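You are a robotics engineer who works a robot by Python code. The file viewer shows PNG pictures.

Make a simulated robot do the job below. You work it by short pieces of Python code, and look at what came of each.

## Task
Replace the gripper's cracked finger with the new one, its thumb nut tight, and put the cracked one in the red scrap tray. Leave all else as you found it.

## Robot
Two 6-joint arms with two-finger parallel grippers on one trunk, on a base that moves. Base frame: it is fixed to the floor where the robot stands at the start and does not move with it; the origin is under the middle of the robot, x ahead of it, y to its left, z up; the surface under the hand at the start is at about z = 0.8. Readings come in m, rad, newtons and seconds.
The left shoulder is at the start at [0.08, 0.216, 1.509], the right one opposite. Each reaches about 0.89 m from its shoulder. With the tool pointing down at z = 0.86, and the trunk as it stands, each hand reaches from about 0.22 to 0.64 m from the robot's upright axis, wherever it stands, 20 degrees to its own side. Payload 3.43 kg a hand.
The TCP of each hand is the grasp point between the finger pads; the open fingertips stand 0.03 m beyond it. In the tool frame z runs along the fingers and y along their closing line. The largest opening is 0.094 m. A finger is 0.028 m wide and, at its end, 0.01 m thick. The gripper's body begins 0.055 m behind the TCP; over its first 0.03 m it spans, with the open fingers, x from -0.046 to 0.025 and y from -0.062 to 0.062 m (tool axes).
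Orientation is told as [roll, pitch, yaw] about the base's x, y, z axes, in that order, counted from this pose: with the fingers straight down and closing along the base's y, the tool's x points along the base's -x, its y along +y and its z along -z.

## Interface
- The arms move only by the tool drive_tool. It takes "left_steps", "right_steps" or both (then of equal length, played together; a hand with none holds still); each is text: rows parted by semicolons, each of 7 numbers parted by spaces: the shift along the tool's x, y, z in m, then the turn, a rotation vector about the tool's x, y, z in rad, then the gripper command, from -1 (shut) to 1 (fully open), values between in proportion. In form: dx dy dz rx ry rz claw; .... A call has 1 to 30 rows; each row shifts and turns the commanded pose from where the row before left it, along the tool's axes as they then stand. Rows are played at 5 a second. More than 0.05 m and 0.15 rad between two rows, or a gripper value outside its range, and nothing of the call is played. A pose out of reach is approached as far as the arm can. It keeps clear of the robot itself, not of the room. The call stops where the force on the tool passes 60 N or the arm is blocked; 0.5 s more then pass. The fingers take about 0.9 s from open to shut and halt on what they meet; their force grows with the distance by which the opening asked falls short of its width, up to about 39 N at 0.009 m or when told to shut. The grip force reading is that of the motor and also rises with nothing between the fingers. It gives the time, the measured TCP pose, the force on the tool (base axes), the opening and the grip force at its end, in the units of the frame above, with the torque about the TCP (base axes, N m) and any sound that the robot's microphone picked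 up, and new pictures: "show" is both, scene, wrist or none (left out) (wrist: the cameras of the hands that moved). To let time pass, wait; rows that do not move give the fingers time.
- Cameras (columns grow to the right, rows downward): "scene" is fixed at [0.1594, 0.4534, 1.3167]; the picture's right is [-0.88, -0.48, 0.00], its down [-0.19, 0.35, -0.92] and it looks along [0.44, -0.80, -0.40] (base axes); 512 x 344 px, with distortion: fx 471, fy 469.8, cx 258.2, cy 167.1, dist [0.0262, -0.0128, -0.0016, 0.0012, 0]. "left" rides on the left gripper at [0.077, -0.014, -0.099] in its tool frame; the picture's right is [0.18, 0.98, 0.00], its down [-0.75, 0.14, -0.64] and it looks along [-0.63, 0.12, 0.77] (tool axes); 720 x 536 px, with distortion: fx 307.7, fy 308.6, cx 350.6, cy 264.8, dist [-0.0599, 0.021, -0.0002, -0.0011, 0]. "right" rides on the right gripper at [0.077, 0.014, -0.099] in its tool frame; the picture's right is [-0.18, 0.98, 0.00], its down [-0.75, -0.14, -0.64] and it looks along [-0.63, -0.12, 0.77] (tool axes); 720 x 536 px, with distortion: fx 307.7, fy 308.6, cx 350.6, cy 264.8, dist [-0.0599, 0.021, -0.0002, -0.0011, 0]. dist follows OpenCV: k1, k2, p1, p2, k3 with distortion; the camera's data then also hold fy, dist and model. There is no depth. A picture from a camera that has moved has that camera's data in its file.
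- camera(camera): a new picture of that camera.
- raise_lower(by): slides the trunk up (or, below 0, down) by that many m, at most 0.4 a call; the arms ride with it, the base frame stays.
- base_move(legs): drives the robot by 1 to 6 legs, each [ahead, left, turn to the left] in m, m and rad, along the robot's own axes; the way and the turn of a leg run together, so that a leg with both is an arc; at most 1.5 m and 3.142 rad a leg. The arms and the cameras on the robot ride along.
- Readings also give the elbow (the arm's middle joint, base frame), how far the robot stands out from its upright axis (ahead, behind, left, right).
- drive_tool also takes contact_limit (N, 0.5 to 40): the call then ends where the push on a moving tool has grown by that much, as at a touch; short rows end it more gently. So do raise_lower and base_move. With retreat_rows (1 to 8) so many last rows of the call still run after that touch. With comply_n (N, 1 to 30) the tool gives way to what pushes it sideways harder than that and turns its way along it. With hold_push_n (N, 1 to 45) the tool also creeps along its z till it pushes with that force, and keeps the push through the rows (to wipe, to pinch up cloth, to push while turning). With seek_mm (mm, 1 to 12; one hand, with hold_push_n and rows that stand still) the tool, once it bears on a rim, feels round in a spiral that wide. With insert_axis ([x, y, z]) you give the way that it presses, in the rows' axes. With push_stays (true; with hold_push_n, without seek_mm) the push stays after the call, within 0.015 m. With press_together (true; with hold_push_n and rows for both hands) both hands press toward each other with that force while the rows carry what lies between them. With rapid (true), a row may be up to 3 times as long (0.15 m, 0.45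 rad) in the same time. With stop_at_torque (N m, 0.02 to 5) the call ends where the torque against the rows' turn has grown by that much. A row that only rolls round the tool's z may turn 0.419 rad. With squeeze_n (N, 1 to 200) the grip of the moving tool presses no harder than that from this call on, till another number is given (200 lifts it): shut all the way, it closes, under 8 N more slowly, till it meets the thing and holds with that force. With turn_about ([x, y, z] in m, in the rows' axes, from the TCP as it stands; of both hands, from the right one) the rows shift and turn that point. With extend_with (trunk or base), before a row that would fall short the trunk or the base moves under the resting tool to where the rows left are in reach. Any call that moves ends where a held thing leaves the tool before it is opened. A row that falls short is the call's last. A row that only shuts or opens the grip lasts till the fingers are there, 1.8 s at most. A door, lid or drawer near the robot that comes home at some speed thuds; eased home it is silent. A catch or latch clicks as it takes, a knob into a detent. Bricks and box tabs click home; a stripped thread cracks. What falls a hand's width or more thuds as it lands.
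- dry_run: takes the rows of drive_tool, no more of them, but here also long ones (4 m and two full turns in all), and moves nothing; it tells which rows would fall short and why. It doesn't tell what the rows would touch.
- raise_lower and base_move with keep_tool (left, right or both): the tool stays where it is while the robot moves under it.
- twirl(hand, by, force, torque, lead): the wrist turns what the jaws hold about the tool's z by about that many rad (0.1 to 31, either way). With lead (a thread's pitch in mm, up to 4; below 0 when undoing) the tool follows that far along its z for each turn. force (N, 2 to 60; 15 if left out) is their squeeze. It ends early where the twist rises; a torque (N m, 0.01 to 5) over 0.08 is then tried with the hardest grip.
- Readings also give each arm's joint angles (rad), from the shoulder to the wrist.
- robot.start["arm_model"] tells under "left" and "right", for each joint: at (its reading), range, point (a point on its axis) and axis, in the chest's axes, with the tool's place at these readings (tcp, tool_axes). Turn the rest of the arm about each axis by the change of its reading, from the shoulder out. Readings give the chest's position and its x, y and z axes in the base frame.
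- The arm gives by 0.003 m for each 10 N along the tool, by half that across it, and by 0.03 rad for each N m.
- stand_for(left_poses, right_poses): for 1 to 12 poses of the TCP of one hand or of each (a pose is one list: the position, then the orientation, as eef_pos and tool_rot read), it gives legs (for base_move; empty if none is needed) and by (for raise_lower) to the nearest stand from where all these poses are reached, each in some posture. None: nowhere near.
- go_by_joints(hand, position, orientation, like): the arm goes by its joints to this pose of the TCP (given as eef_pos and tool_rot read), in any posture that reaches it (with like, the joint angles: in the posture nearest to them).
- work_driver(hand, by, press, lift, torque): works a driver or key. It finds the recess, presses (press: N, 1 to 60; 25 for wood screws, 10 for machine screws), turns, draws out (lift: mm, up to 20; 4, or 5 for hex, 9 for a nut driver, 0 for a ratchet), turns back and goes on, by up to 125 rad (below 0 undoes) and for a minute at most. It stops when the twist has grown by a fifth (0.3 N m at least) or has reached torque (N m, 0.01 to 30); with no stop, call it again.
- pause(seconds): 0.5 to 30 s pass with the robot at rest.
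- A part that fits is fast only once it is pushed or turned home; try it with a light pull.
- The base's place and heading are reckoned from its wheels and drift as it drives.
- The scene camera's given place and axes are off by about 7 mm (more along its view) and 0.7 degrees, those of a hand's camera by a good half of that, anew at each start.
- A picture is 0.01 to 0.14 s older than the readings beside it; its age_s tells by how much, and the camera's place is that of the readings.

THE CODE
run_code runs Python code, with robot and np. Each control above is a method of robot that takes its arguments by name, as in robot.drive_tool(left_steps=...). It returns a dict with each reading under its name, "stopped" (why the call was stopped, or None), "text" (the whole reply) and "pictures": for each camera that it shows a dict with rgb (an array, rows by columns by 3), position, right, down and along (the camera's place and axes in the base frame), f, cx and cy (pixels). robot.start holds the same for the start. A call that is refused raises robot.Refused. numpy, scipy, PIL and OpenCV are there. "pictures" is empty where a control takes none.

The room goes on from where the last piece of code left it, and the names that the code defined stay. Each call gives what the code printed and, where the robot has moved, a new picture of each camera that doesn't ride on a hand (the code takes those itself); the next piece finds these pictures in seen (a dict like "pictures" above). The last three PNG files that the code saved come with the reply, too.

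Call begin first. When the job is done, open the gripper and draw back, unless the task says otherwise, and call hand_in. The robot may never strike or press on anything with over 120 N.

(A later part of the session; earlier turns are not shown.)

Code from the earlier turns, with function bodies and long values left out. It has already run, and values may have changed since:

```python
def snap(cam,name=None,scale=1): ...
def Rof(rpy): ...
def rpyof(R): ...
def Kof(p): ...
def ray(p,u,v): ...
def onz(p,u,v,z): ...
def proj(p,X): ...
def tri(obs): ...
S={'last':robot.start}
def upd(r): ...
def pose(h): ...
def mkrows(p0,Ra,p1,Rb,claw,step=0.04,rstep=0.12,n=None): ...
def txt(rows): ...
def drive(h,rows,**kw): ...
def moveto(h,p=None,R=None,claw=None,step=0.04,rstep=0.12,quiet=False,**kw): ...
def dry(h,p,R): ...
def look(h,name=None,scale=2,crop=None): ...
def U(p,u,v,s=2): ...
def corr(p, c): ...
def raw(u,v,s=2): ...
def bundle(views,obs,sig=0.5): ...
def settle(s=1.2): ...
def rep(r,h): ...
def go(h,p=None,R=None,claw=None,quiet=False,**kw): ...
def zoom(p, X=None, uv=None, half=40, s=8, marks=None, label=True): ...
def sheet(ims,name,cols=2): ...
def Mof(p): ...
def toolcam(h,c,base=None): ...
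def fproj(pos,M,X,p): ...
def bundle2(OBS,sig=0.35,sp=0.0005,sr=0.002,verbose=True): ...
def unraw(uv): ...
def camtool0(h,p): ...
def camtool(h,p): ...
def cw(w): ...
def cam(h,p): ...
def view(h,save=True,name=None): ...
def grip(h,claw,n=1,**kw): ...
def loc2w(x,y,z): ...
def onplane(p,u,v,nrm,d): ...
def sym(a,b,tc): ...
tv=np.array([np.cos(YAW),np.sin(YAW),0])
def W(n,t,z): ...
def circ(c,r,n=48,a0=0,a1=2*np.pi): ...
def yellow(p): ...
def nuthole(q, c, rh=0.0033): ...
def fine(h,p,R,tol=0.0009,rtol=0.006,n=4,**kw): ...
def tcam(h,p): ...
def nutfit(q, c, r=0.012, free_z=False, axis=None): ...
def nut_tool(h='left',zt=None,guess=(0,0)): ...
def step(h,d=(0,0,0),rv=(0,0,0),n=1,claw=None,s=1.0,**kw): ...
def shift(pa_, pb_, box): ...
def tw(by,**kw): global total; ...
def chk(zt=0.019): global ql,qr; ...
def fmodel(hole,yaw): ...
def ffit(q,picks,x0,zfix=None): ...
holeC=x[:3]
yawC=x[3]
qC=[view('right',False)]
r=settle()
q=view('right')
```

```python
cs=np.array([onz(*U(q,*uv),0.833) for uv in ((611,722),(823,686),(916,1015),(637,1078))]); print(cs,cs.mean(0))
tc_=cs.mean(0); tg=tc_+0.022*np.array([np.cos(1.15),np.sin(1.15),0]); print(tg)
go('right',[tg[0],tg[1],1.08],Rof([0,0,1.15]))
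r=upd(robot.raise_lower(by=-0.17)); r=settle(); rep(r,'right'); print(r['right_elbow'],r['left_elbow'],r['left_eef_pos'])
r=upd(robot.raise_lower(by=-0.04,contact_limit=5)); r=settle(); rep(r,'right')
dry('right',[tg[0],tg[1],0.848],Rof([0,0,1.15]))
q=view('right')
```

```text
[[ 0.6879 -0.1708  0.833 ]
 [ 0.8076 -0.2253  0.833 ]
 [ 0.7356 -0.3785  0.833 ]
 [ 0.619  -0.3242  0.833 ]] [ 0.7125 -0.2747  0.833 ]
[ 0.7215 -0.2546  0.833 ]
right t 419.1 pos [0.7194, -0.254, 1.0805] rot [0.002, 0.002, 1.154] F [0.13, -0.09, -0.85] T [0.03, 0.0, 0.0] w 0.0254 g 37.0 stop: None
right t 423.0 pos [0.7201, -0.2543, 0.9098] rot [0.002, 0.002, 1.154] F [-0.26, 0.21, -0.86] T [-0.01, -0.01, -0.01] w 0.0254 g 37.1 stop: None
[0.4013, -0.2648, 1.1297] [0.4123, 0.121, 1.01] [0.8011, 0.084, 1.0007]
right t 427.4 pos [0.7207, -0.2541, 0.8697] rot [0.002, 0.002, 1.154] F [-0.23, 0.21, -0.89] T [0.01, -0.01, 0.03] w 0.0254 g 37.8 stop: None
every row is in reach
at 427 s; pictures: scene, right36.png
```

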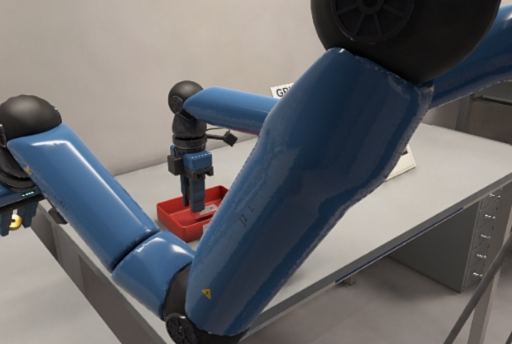

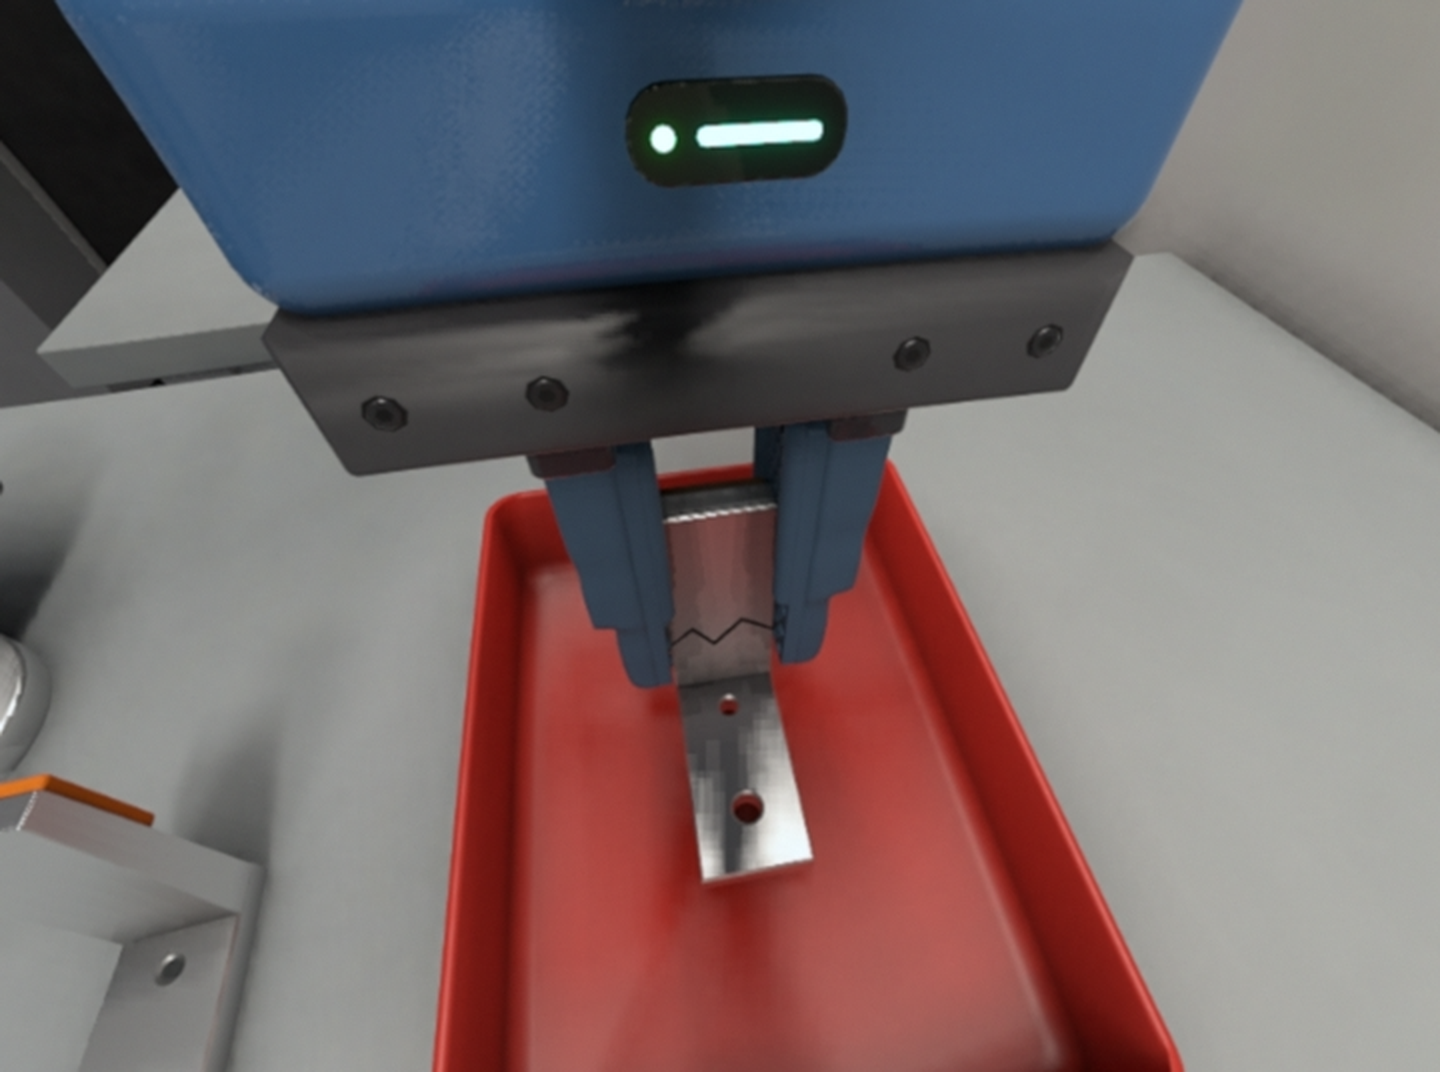

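```python
r=step('right',(0,0,0.012),n=4,contact_limit=3); rep(r,'right')
r=step('right',(0,0,0.010),n=10,contact_limit=3); rep(r,'right')
if r['right_mean force'][2]>-0.3 or r['right_eef_pos'][2]>0.851:
    grip('right',cw(0.045))
    r=upd(robot.raise_lower(by=0.10)); r=settle(); rep(r,'right')
q=view('right')
```

```text
right t 429.6 pos [0.72, -0.2543, 0.8574] rot [0.002, 0.002, 1.154] F [0.09, -0.13, -0.98] T [0.04, -0.02, 0.01] w 0.0254 g 37.2 stop: None
right t 431.2 pos [0.721, -0.2545, 0.8561] rot [0.002, 0.002, 1.154] F [-0.2, -0.1, -1.4] T [0.03, -0.02, 0.03] w 0.0254 g 37.1 stop: stopped in row 5 (right hand): the force on the tool changed by as much as was asked; the commanded pose now lies on the row's line, as far along as the tool got
right t 432.2 pos [0.7213, -0.2545, 0.8563] rot [0.002, 0.002, 1.154] F [0.09, -0.09, -0.97] T [0.02, 0.0, 0.0] w 0.0254 g 37.5 stop: None
right t 433.7 pos [0.7201, -0.2545, 0.8546] rot [0.002, 0.002, 1.154] F [0.36, 0.32, -0.19] T [0.0, 0.02, 0.01] w 0.0452 g 0.0 stop: None
right t 436.7 pos [0.7214, -0.2539, 0.9556] rot [0.002, 0.002, 1.154] F [-0.08, 0.06, 0.18] T [0.0, 0.0, 0.01] w 0.0452 g 0.1 stop: None
at 437 s; pictures: scene, right37.png
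```

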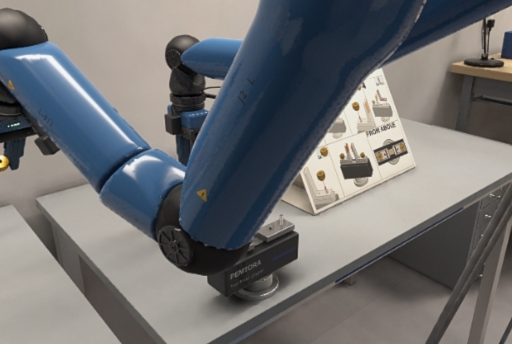

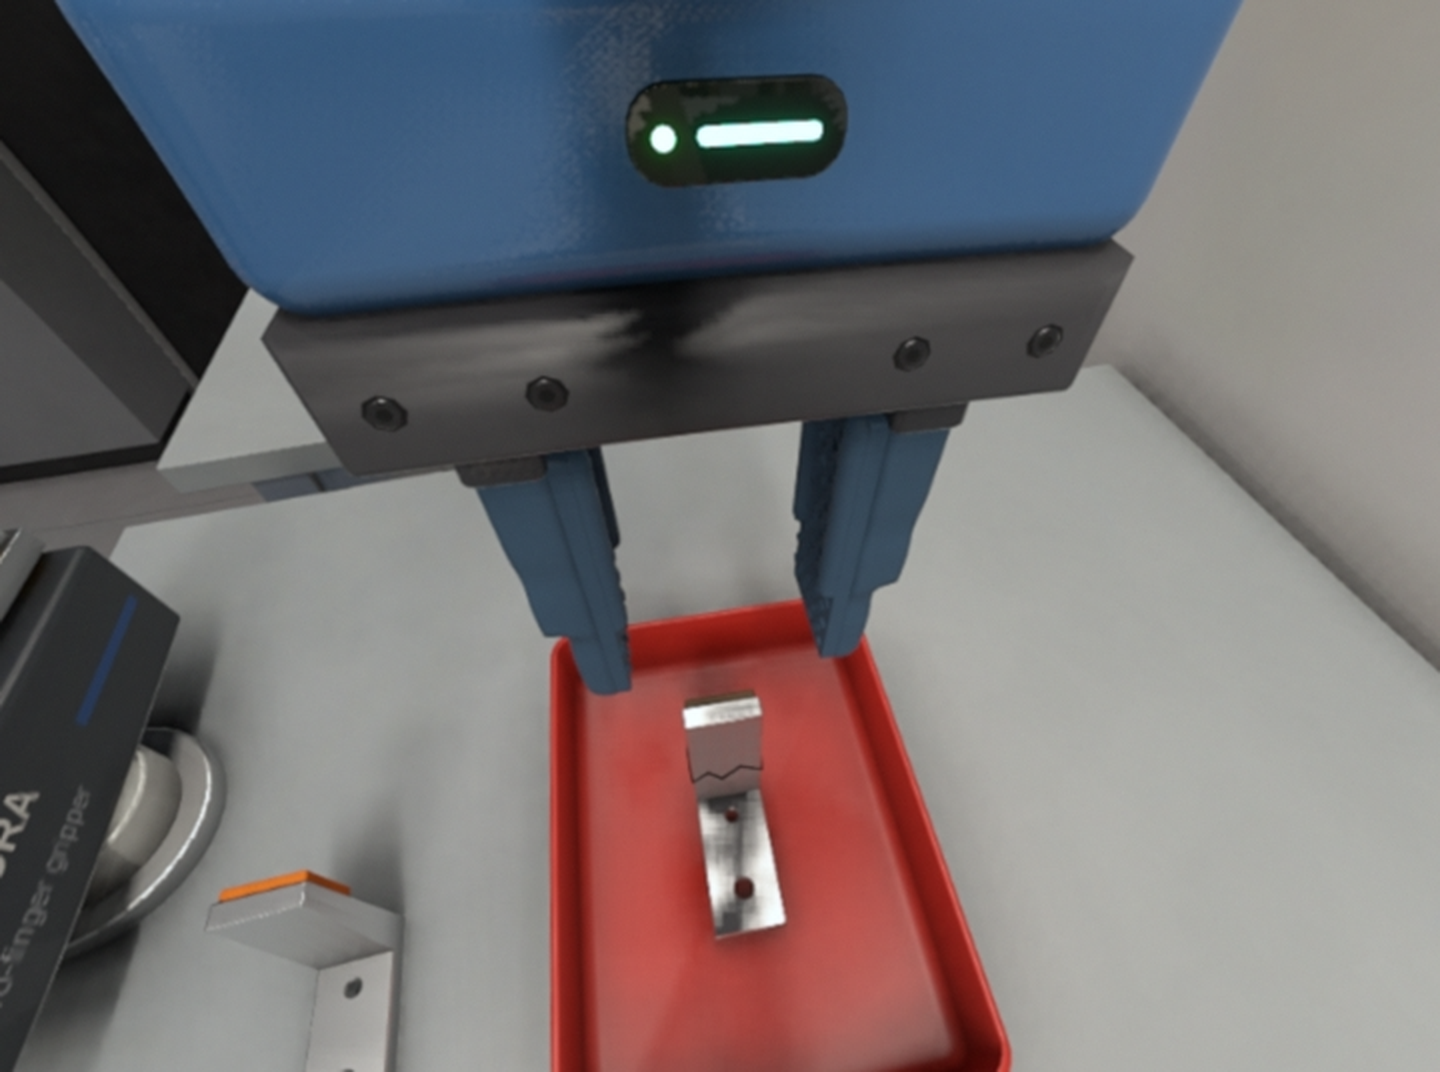

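```python
r=upd(robot.raise_lower(by=0.10)); settle(0.6)
go('right',W(0.68,-0.01,1.05),Rof([0,0,1.219]))
r=upd(robot.base_move(legs=[[-0.06,0,0]])); r=settle(); rep(r,'right'); print(r['robot x, y, heading'],r['trunk travel left (down, up)'])
r=upd(robot.raise_lower(by=-0.085)); settle(0.6)
go('right',[0.579,-0.228,0.915],Rof([0,0,1.219]))
q=view('right',False)
hN=np.array([0.579,-0.228,0.806])-0.041*tv
sheet([zoom(q,hN+0.02*tv+[0,0,0.02],half=90,s=8,marks=fmodel(hN,1.219))],'z.png',1)
```

```text
right t 441.3 pos [0.6315, -0.2485, 1.0496] rot [0.004, -0.001, 1.22] F [0.19, -0.02, -0.01] T [0.02, -0.02, 0.01] w 0.0452 g 0.0 stop: None
right t 444.0 pos [0.5747, -0.2282, 1.0503] rot [0.001, -0.001, 1.22] F [0.03, -0.01, -0.03] T [-0.01, 0.0, -0.04] w 0.0452 g 0.0 stop: None
[0.0329, -0.0258, -0.332] [-0.826, 0.014]
right t 448.2 pos [0.5783, -0.2293, 0.9166] rot [0.001, -0.001, 1.22] F [-0.01, 0.02, 0.34] T [-0.02, -0.01, 0.01] w 0.0452 g 0.1 stop: None
at 448 s; pictures: scene, z.png
```

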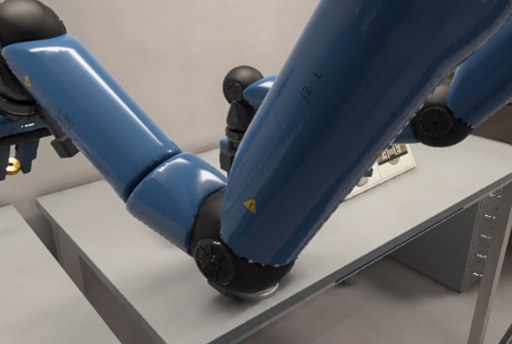

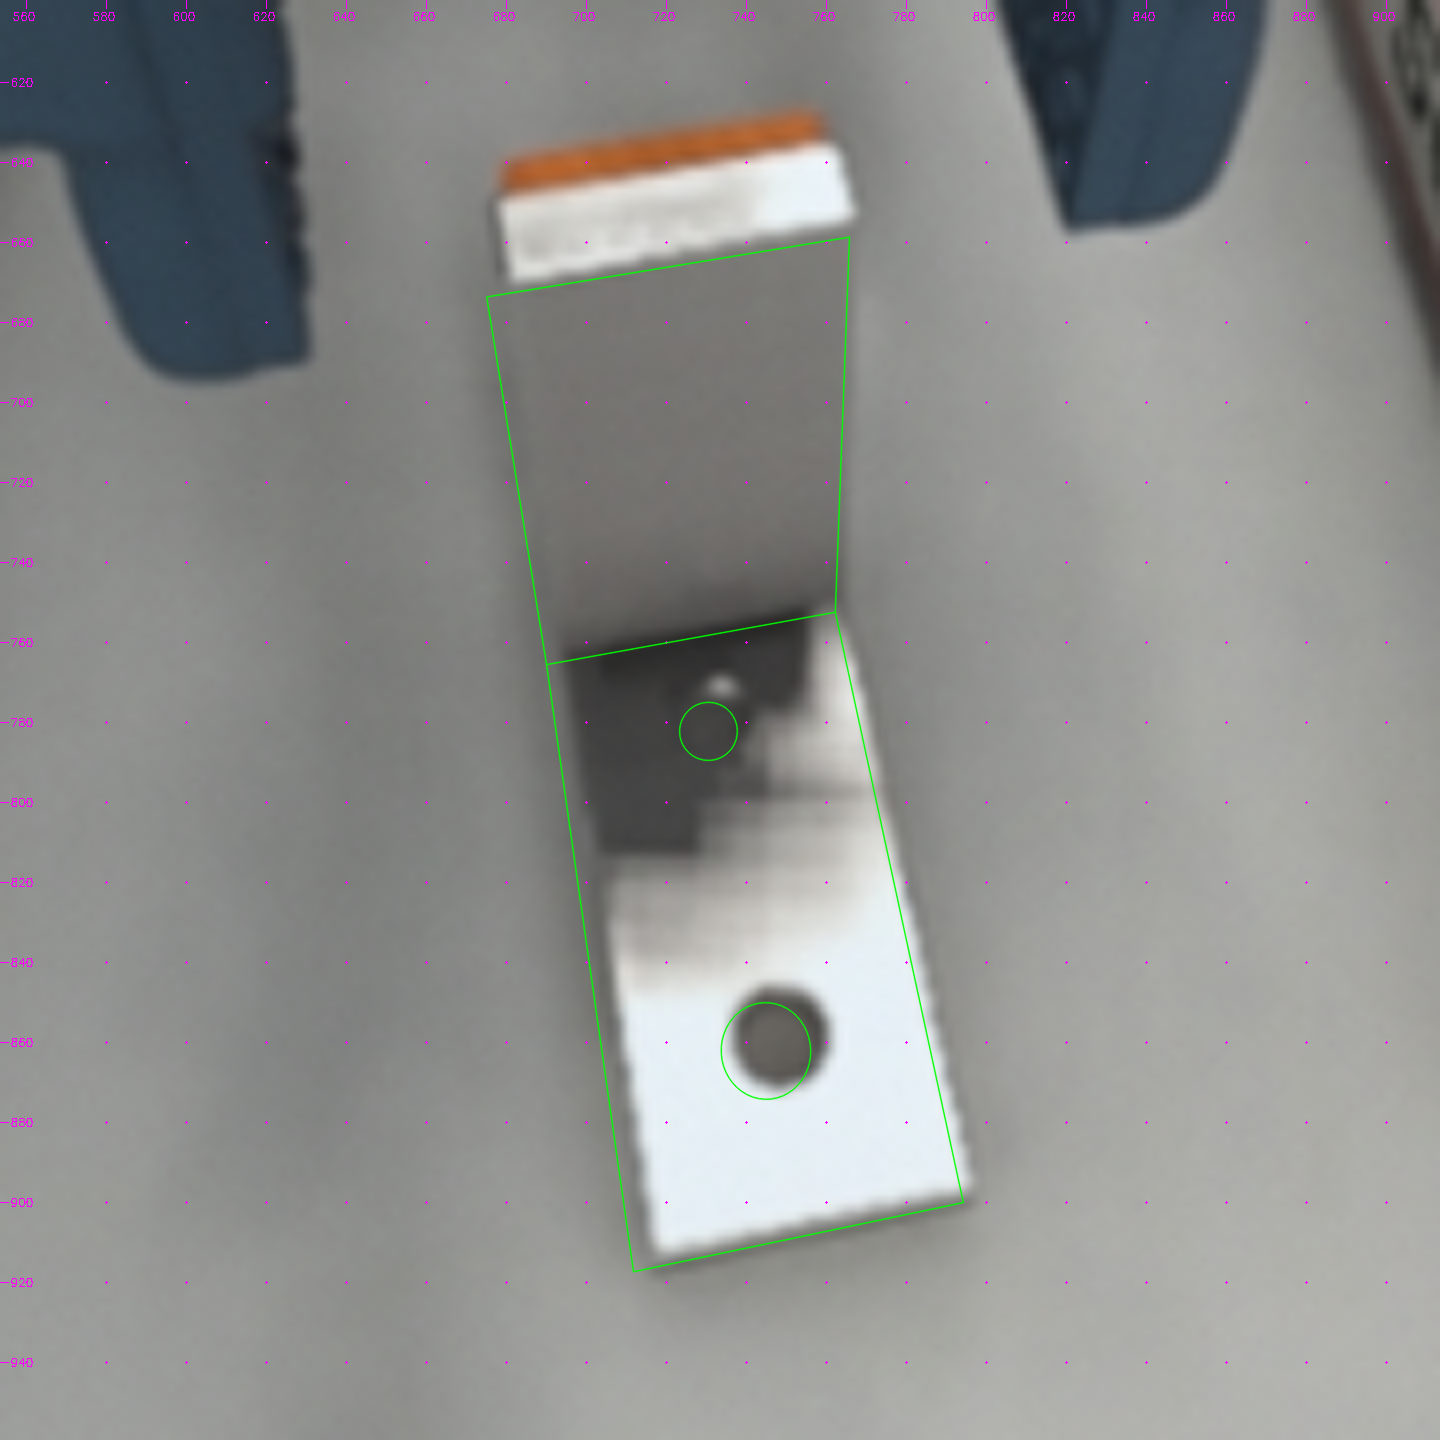

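```python
step('right',(-0.002,-0.001,0.025),n=2)
r=step('right',(0,0,0.040),n=5,contact_limit=5); rep(r,'right')
q=view('right',False)
sheet([zoom(q,uv=(730,690),half=120,s=3),zoom(qC[0],uv=(730,690),half=120,s=3)],'z.png',2)
sheet([zoom(q,uv=(745,790),half=60,s=6),zoom(qC[-1],uv=(745,790),half=60,s=6)],'z2.png',2)
```

```text
right t 452.9 pos [0.5796, -0.2263, 0.8519] rot [0.001, -0.001, 1.22] F [0.04, -0.01, -0.03] T [-0.03, 0.0, -0.01] w 0.0452 g 0.0 stop: None
at 453 s; pictures: scene, z.png, z2.png
```

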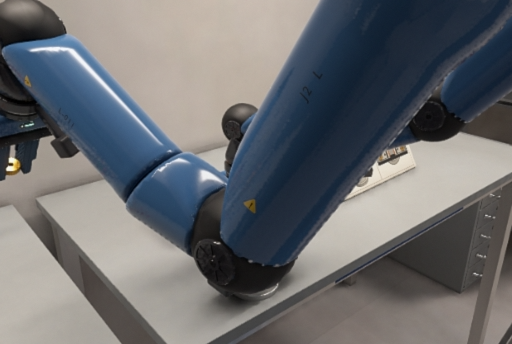

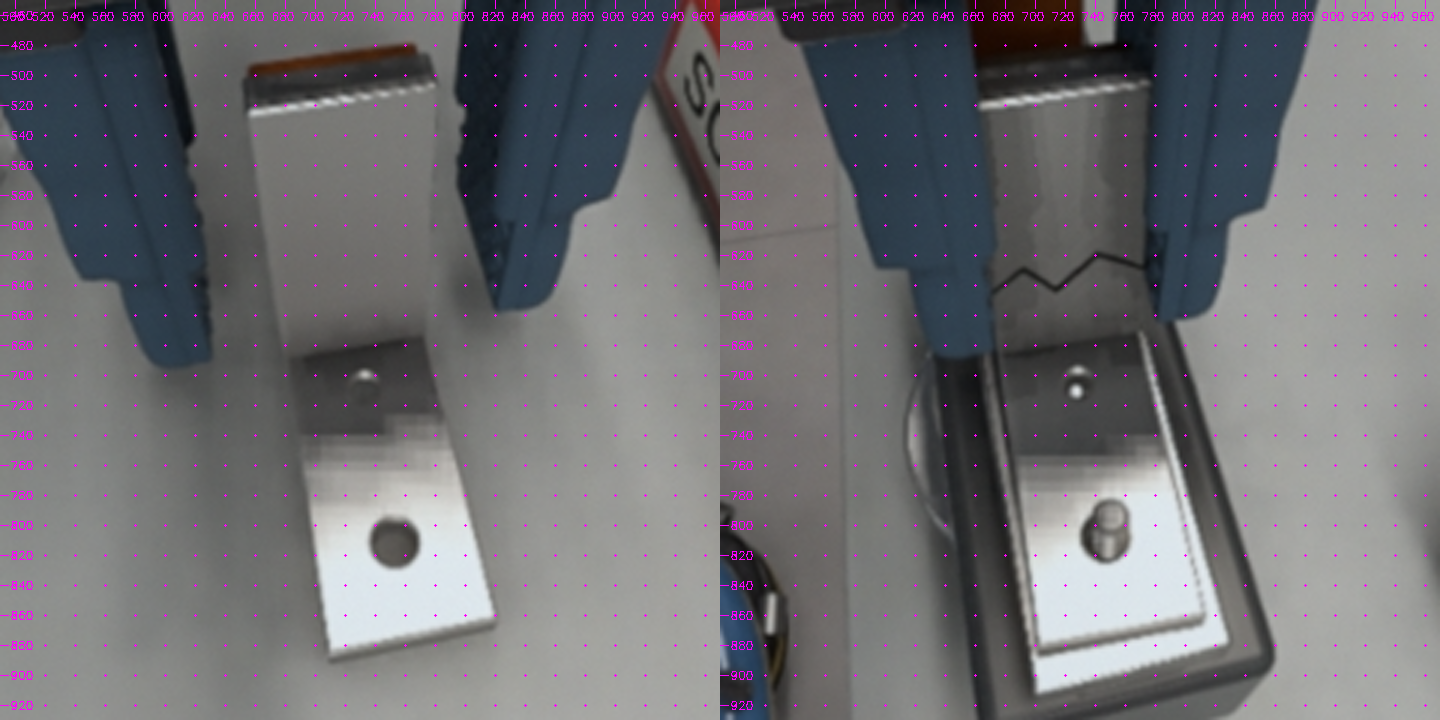

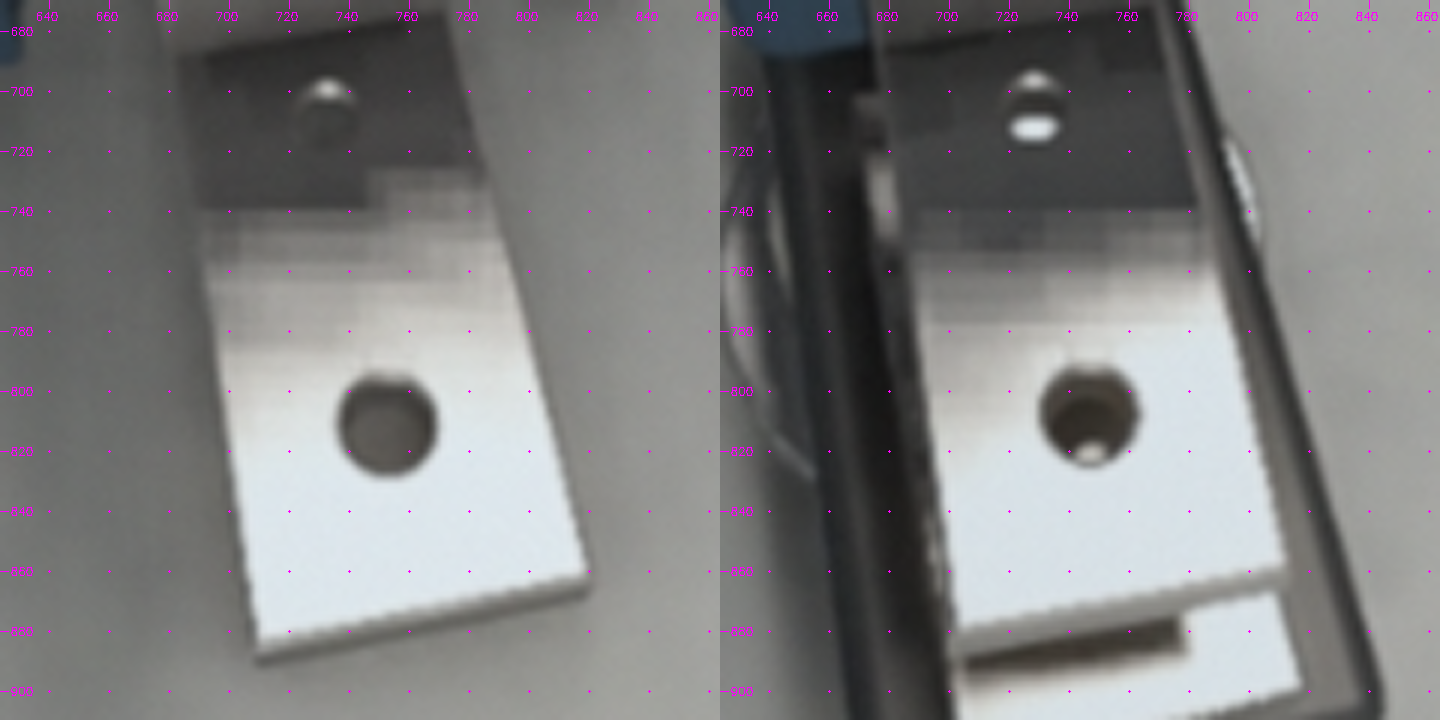

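```python
step('right',(0.0007,-0.0012,0.0003))
grip('right',cw(0.032))
grip('right',-1,squeeze_n=12)
grip('right',-1,squeeze_n=200)
step('right',(0,0,-0.03),n=3)
r=upd(robot.raise_lower(by=0.093)); r=settle(); rep(r,'right'); print(r['trunk travel left (down, up)'])
qN=view('right',False)
sheet([zoom(qN,uv=(745,790),half=60,s=6),zoom(qC[-1],uv=(745,790),half=60,s=6)],'z2.png',2)
```

```text
right t 455.9 pos [0.5818, -0.2268, 0.8511] rot [0.001, -0.001, 1.22] F [-0.02, 0.03, 0.2] T [0.0, 0.01, -0.02] w 0.032 g 0.0 stop: None
right t 457.9 pos [0.5824, -0.2268, 0.8512] rot [0.001, 0.001, 1.22] F [-0.24, 0.0, 1.59] T [-0.03, -0.01, 0.0] w 0.0259 g 10.1 stop: None
right t 459.4 pos [0.5819, -0.2265, 0.8512] rot [0.001, 0.001, 1.22] F [-0.3, 0.34, 1.31] T [-0.01, -0.02, -0.01] w 0.0253 g 37.5 stop: None
right t 464.4 pos [0.5815, -0.2279, 0.974] rot [0.001, 0.001, 1.22] F [0.06, 0.11, -0.93] T [0.0, -0.06, 0.02] w 0.0253 g 37.7 stop: None
[-0.834, 0.006]
at 464 s; pictures: scene, z2.png
```

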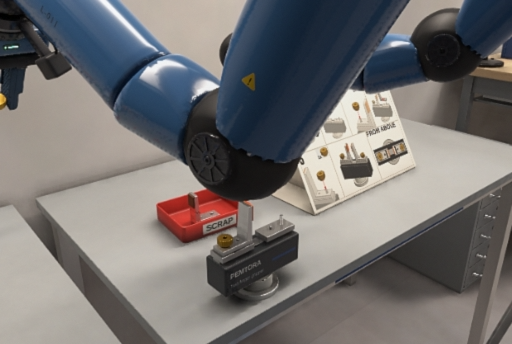

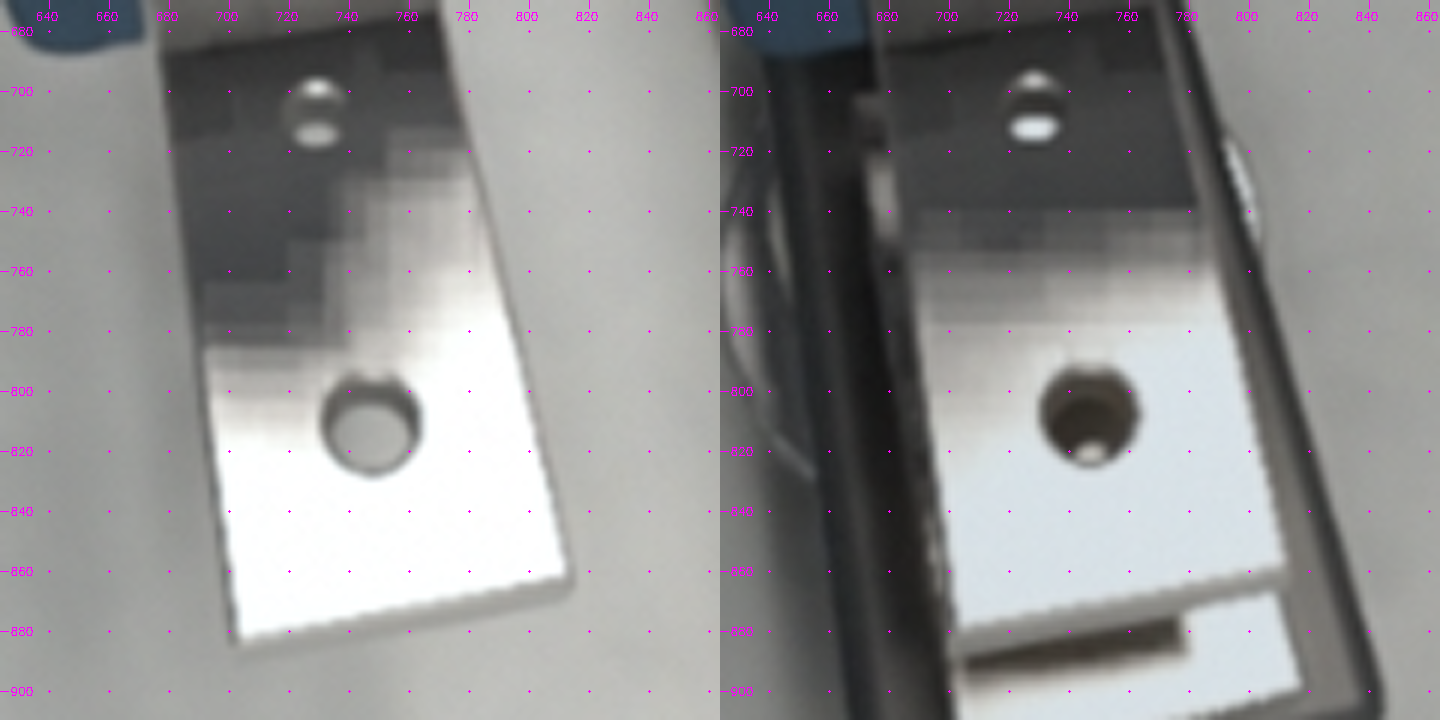

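```python
go('right',[0.5815,-0.2279,1.0],Rof([0,0,1.219]),quiet=True)
go('right',[0.535,-0.166,1.0],Rof([0,0,1.219]),quiet=True)
qs=view('right',False)
go('right',[0.496,-0.1513,0.995],Rof([0,0,1.219]))
r=step('right',(0,0,0.017),n=4,contact_limit=3); rep(r,'right')
q=view('right',False)
sheet([zoom(q,uv=(745,800),half=90,s=4),zoom(qC[-1],uv=(745,800),half=90,s=4)],'z2.png',2)
sheet([zoom(qs,uv=(640,780),half=150,s=4,marks=fmodel(holeC,yawC))],'z.png',1)
```

```text
right t 471.0 pos [0.4955, -0.1491, 0.9937] rot [0.001, 0.001, 1.22] F [0.08, -0.08, -0.66] T [0.01, -0.02, 0.0] w 0.0253 g 37.4 stop: None
right t 473.4 pos [0.4951, -0.1483, 0.9777] rot [-0.004, -0.005, 1.219] F [0.41, 0.09, -0.76] T [0.03, -0.03, 0.02] w 0.0253 g 37.2 stop: None
at 473 s; pictures: scene, z2.png, z.png
```

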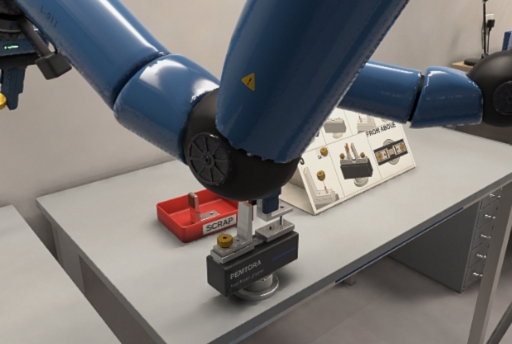

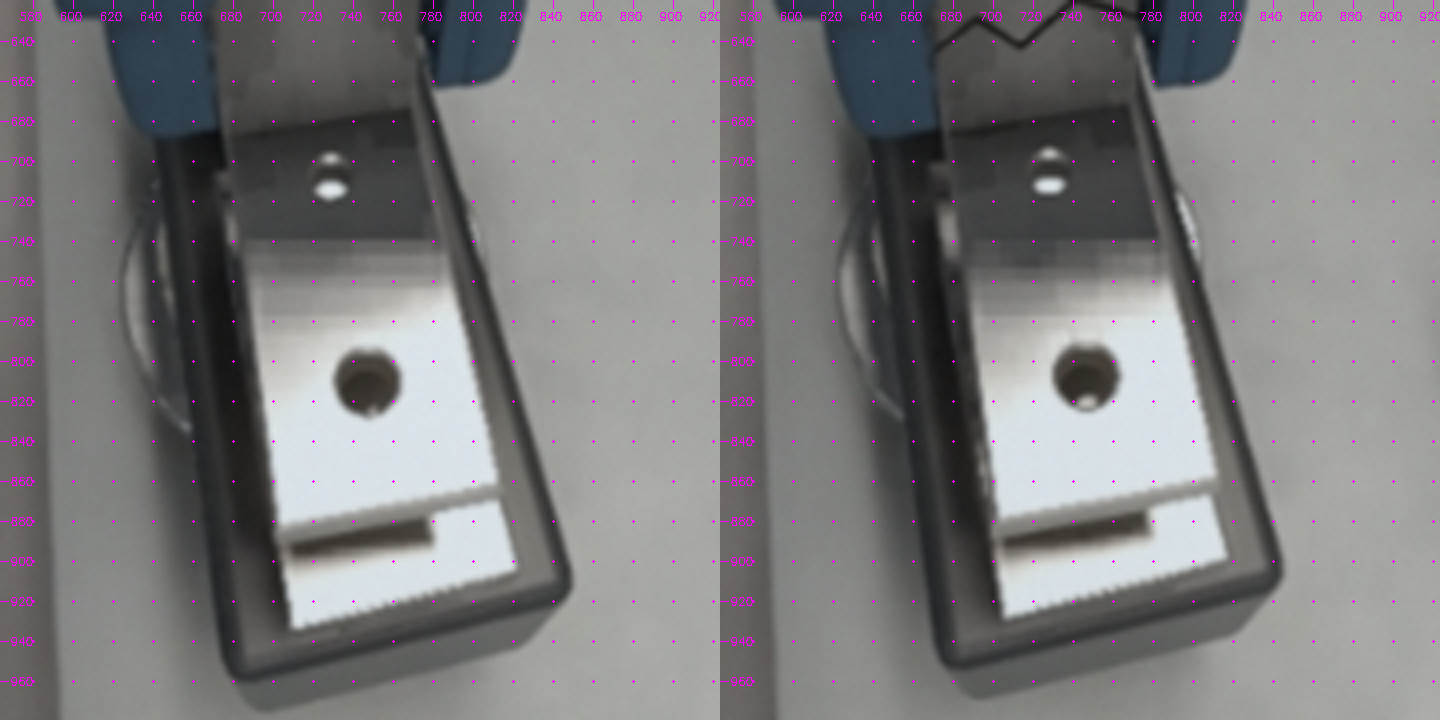

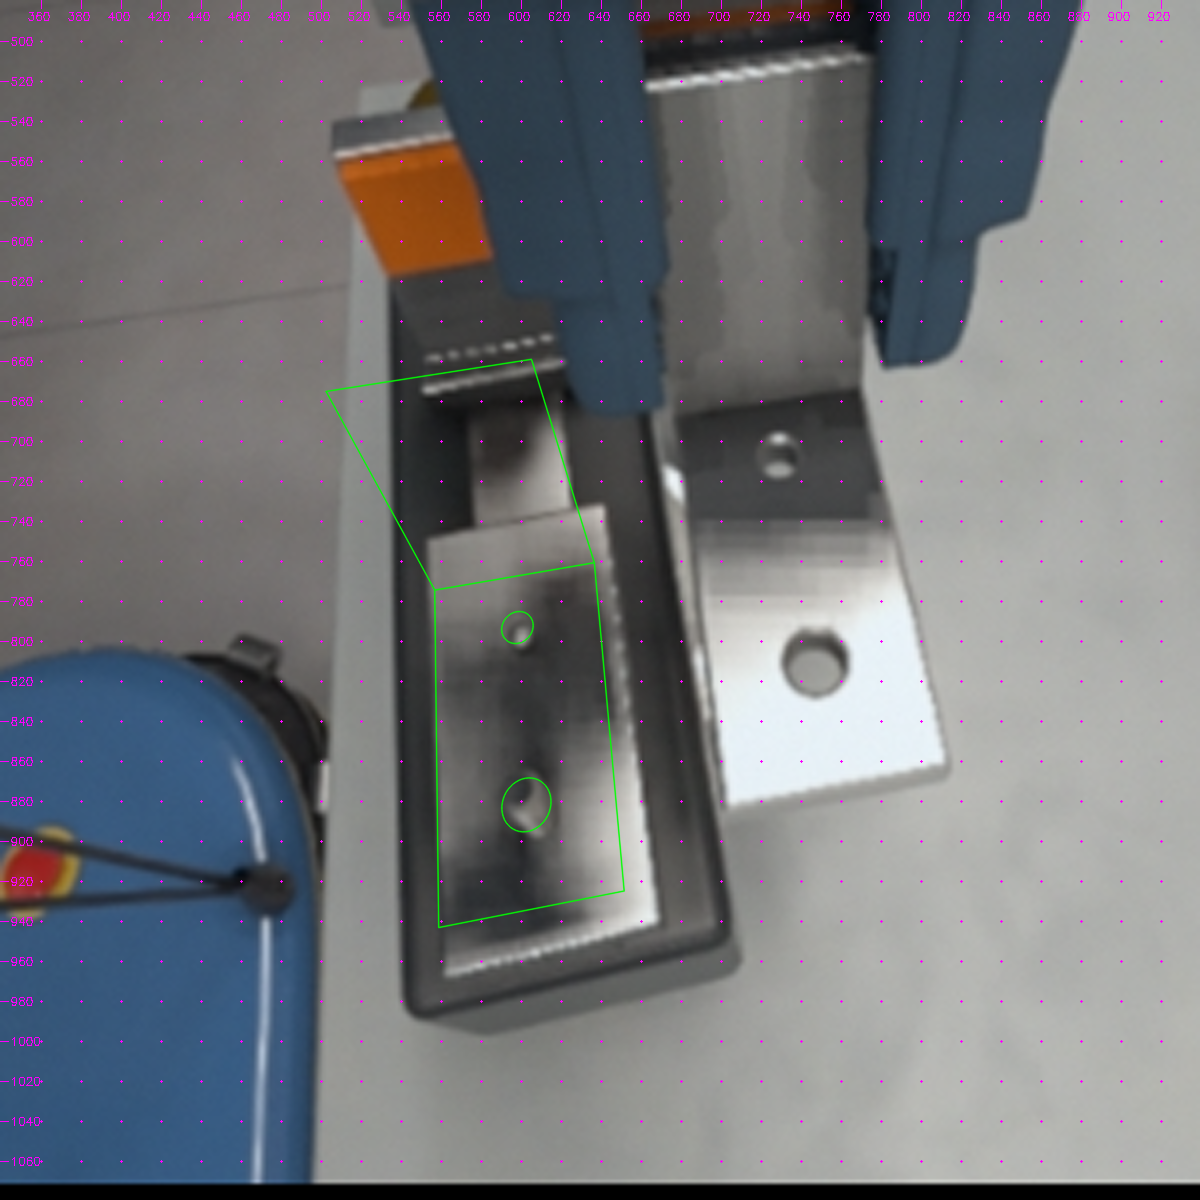

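```python
r=step('right',(0.0009,-0.0008,0.0))
r=step('right',(0,0,0.007),n=5,contact_limit=3); rep(r,'right')
q=view('right',False)
print(shift(qC[5],q,(690,890,850,960)))
sheet([zoom(q,uv=(760,840),half=60,s=6),zoom(qC[5],uv=(760,840),half=60,s=6)],'z2.png',2)
```

```text
right t 477.3 pos [0.4966, -0.1509, 0.9703] rot [-0.004, -0.005, 1.219] F [0.14, 0.15, -0.61] T [0.0, -0.02, 0.0] w 0.0253 g 36.8 stop: None
[0.33 3.28 0.99]
at 477 s; pictures: scene, z2.png
```

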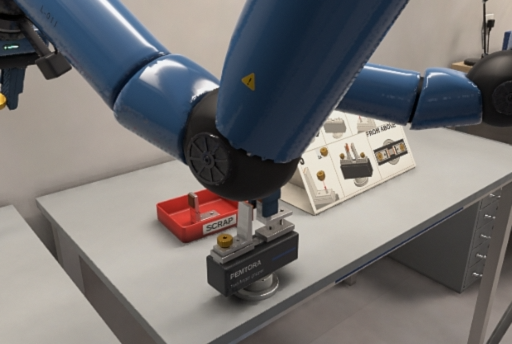

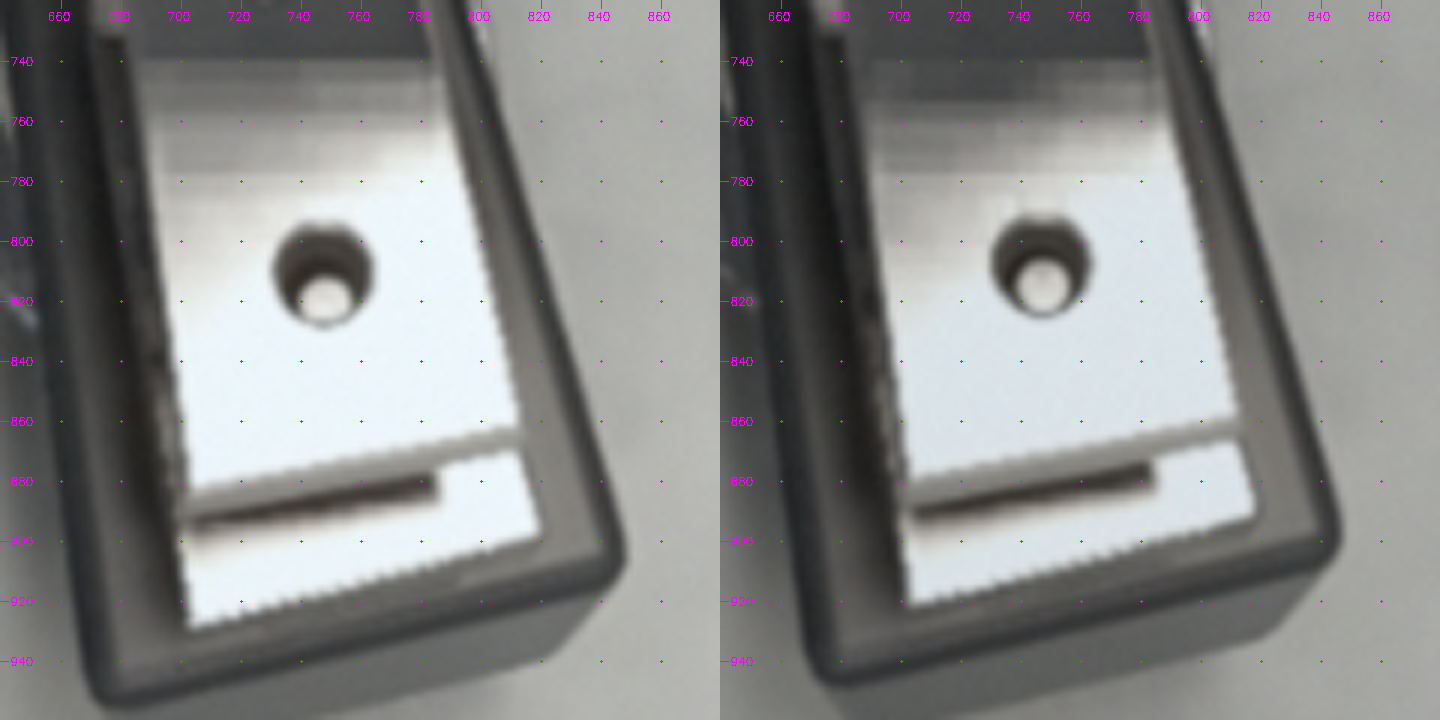

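```python
qs_=[]
for i in range(3):
    r=step('right',(0.0001,0,0.004),n=5,contact_limit=3.5); rep(r,'right'); qs_.append(view('right',False))
    if abs(r['right_mean force'][2]+0.7)>2: break
sheet([zoom(x,uv=(745,780),half=80,s=4,label=False) for x in qs_]+[zoom(qC[2],uv=(745,780),half=80,s=4,label=False)],'z.png',2)
```

```text
right t 479.6 pos [0.4961, -0.1511, 0.9674] rot [-0.004, -0.005, 1.219] F [0.14, -0.53, -0.6] T [0.0, -0.01, -0.03] w 0.0253 g 37.1 stop: None
right t 481.9 pos [0.4971, -0.1507, 0.9616] rot [-0.004, -0.004, 1.219] F [-0.04, -2.21, -0.19] T [-0.07, 0.04, -0.01] w 0.0253 g 37.2 stop: None
right t 484.5 pos [0.4955, -0.1508, 0.9577] rot [-0.004, -0.005, 1.219] F [-0.21, 0.04, -1.05] T [-0.01, -0.03, 0.01] w 0.0253 g 36.6 stop: None
at 484 s; pictures: scene, z.png
```

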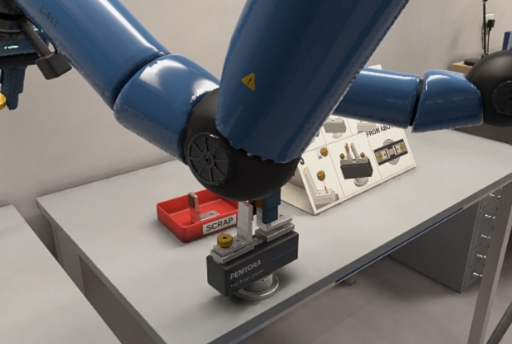

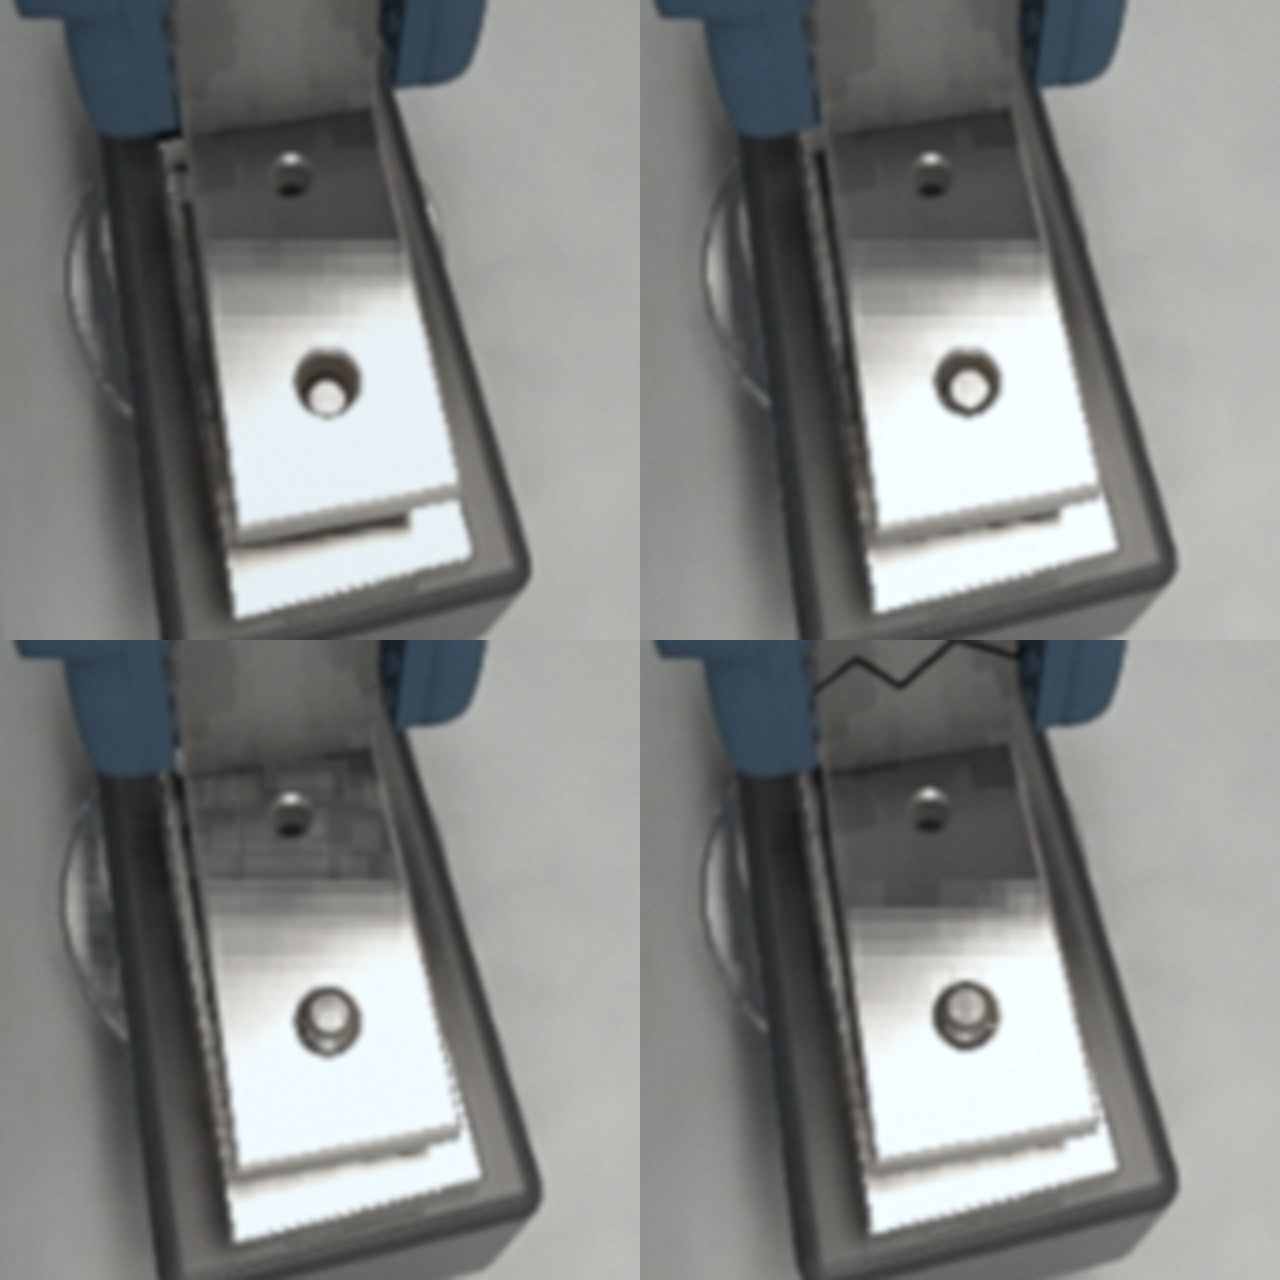

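```python
qs_=[]
for dz in (0.003,0.003,0.0015,0.001):
    r=step('right',(0,0,dz),n=4,contact_limit=3.5); rep(r,'right'); qs_.append(view('right',False))
    if r['right_mean force'][2]>1.0: break
sheet([zoom(x,uv=(745,780),half=80,s=4,label=False) for x in qs_[-3:]]+[zoom(qC[0],uv=(745,780),half=80,s=4,label=False)],'z.png',2)
```

```text
right t 487.0 pos [0.496, -0.1522, 0.9543] rot [-0.002, -0.005, 1.219] F [-0.62, -0.04, -0.44] T [-0.05, 0.08, -0.02] w 0.0253 g 37.3 stop: None
right t 488.3 pos [0.4962, -0.1523, 0.9545] rot [-0.002, -0.005, 1.219] F [-1.4, 0.6, -0.7] T [0.01, 0.03, -0.01] w 0.0253 g 36.9 stop: stopped in row 4 (right hand): the force on the tool changed by as much as was asked; the commanded pose now lies on the row's line, as far along as the tool got
right t 489.3 pos [0.4963, -0.1523, 0.9545] rot [-0.002, -0.005, 1.219] F [-0.99, 0.19, -0.16] T [0.02, 0.06, 0.0] w 0.0253 g 37.2 stop: None
right t 491.5 pos [0.4951, -0.1501, 0.9539] rot [0.001, -0.003, 1.219] F [-2.58, -1.01, -0.55] T [-0.05, 0.13, -0.02] w 0.0253 g 36.7 stop: None
right t 493.5 pos [0.495, -0.1502, 0.9536] rot [-0.001, -0.005, 1.219] F [-1.41, -0.39, 0.27] T [0.0, 0.05, -0.02] w 0.0253 g 37.5 stop: None
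at 494 s; pictures: scene, z.png
```

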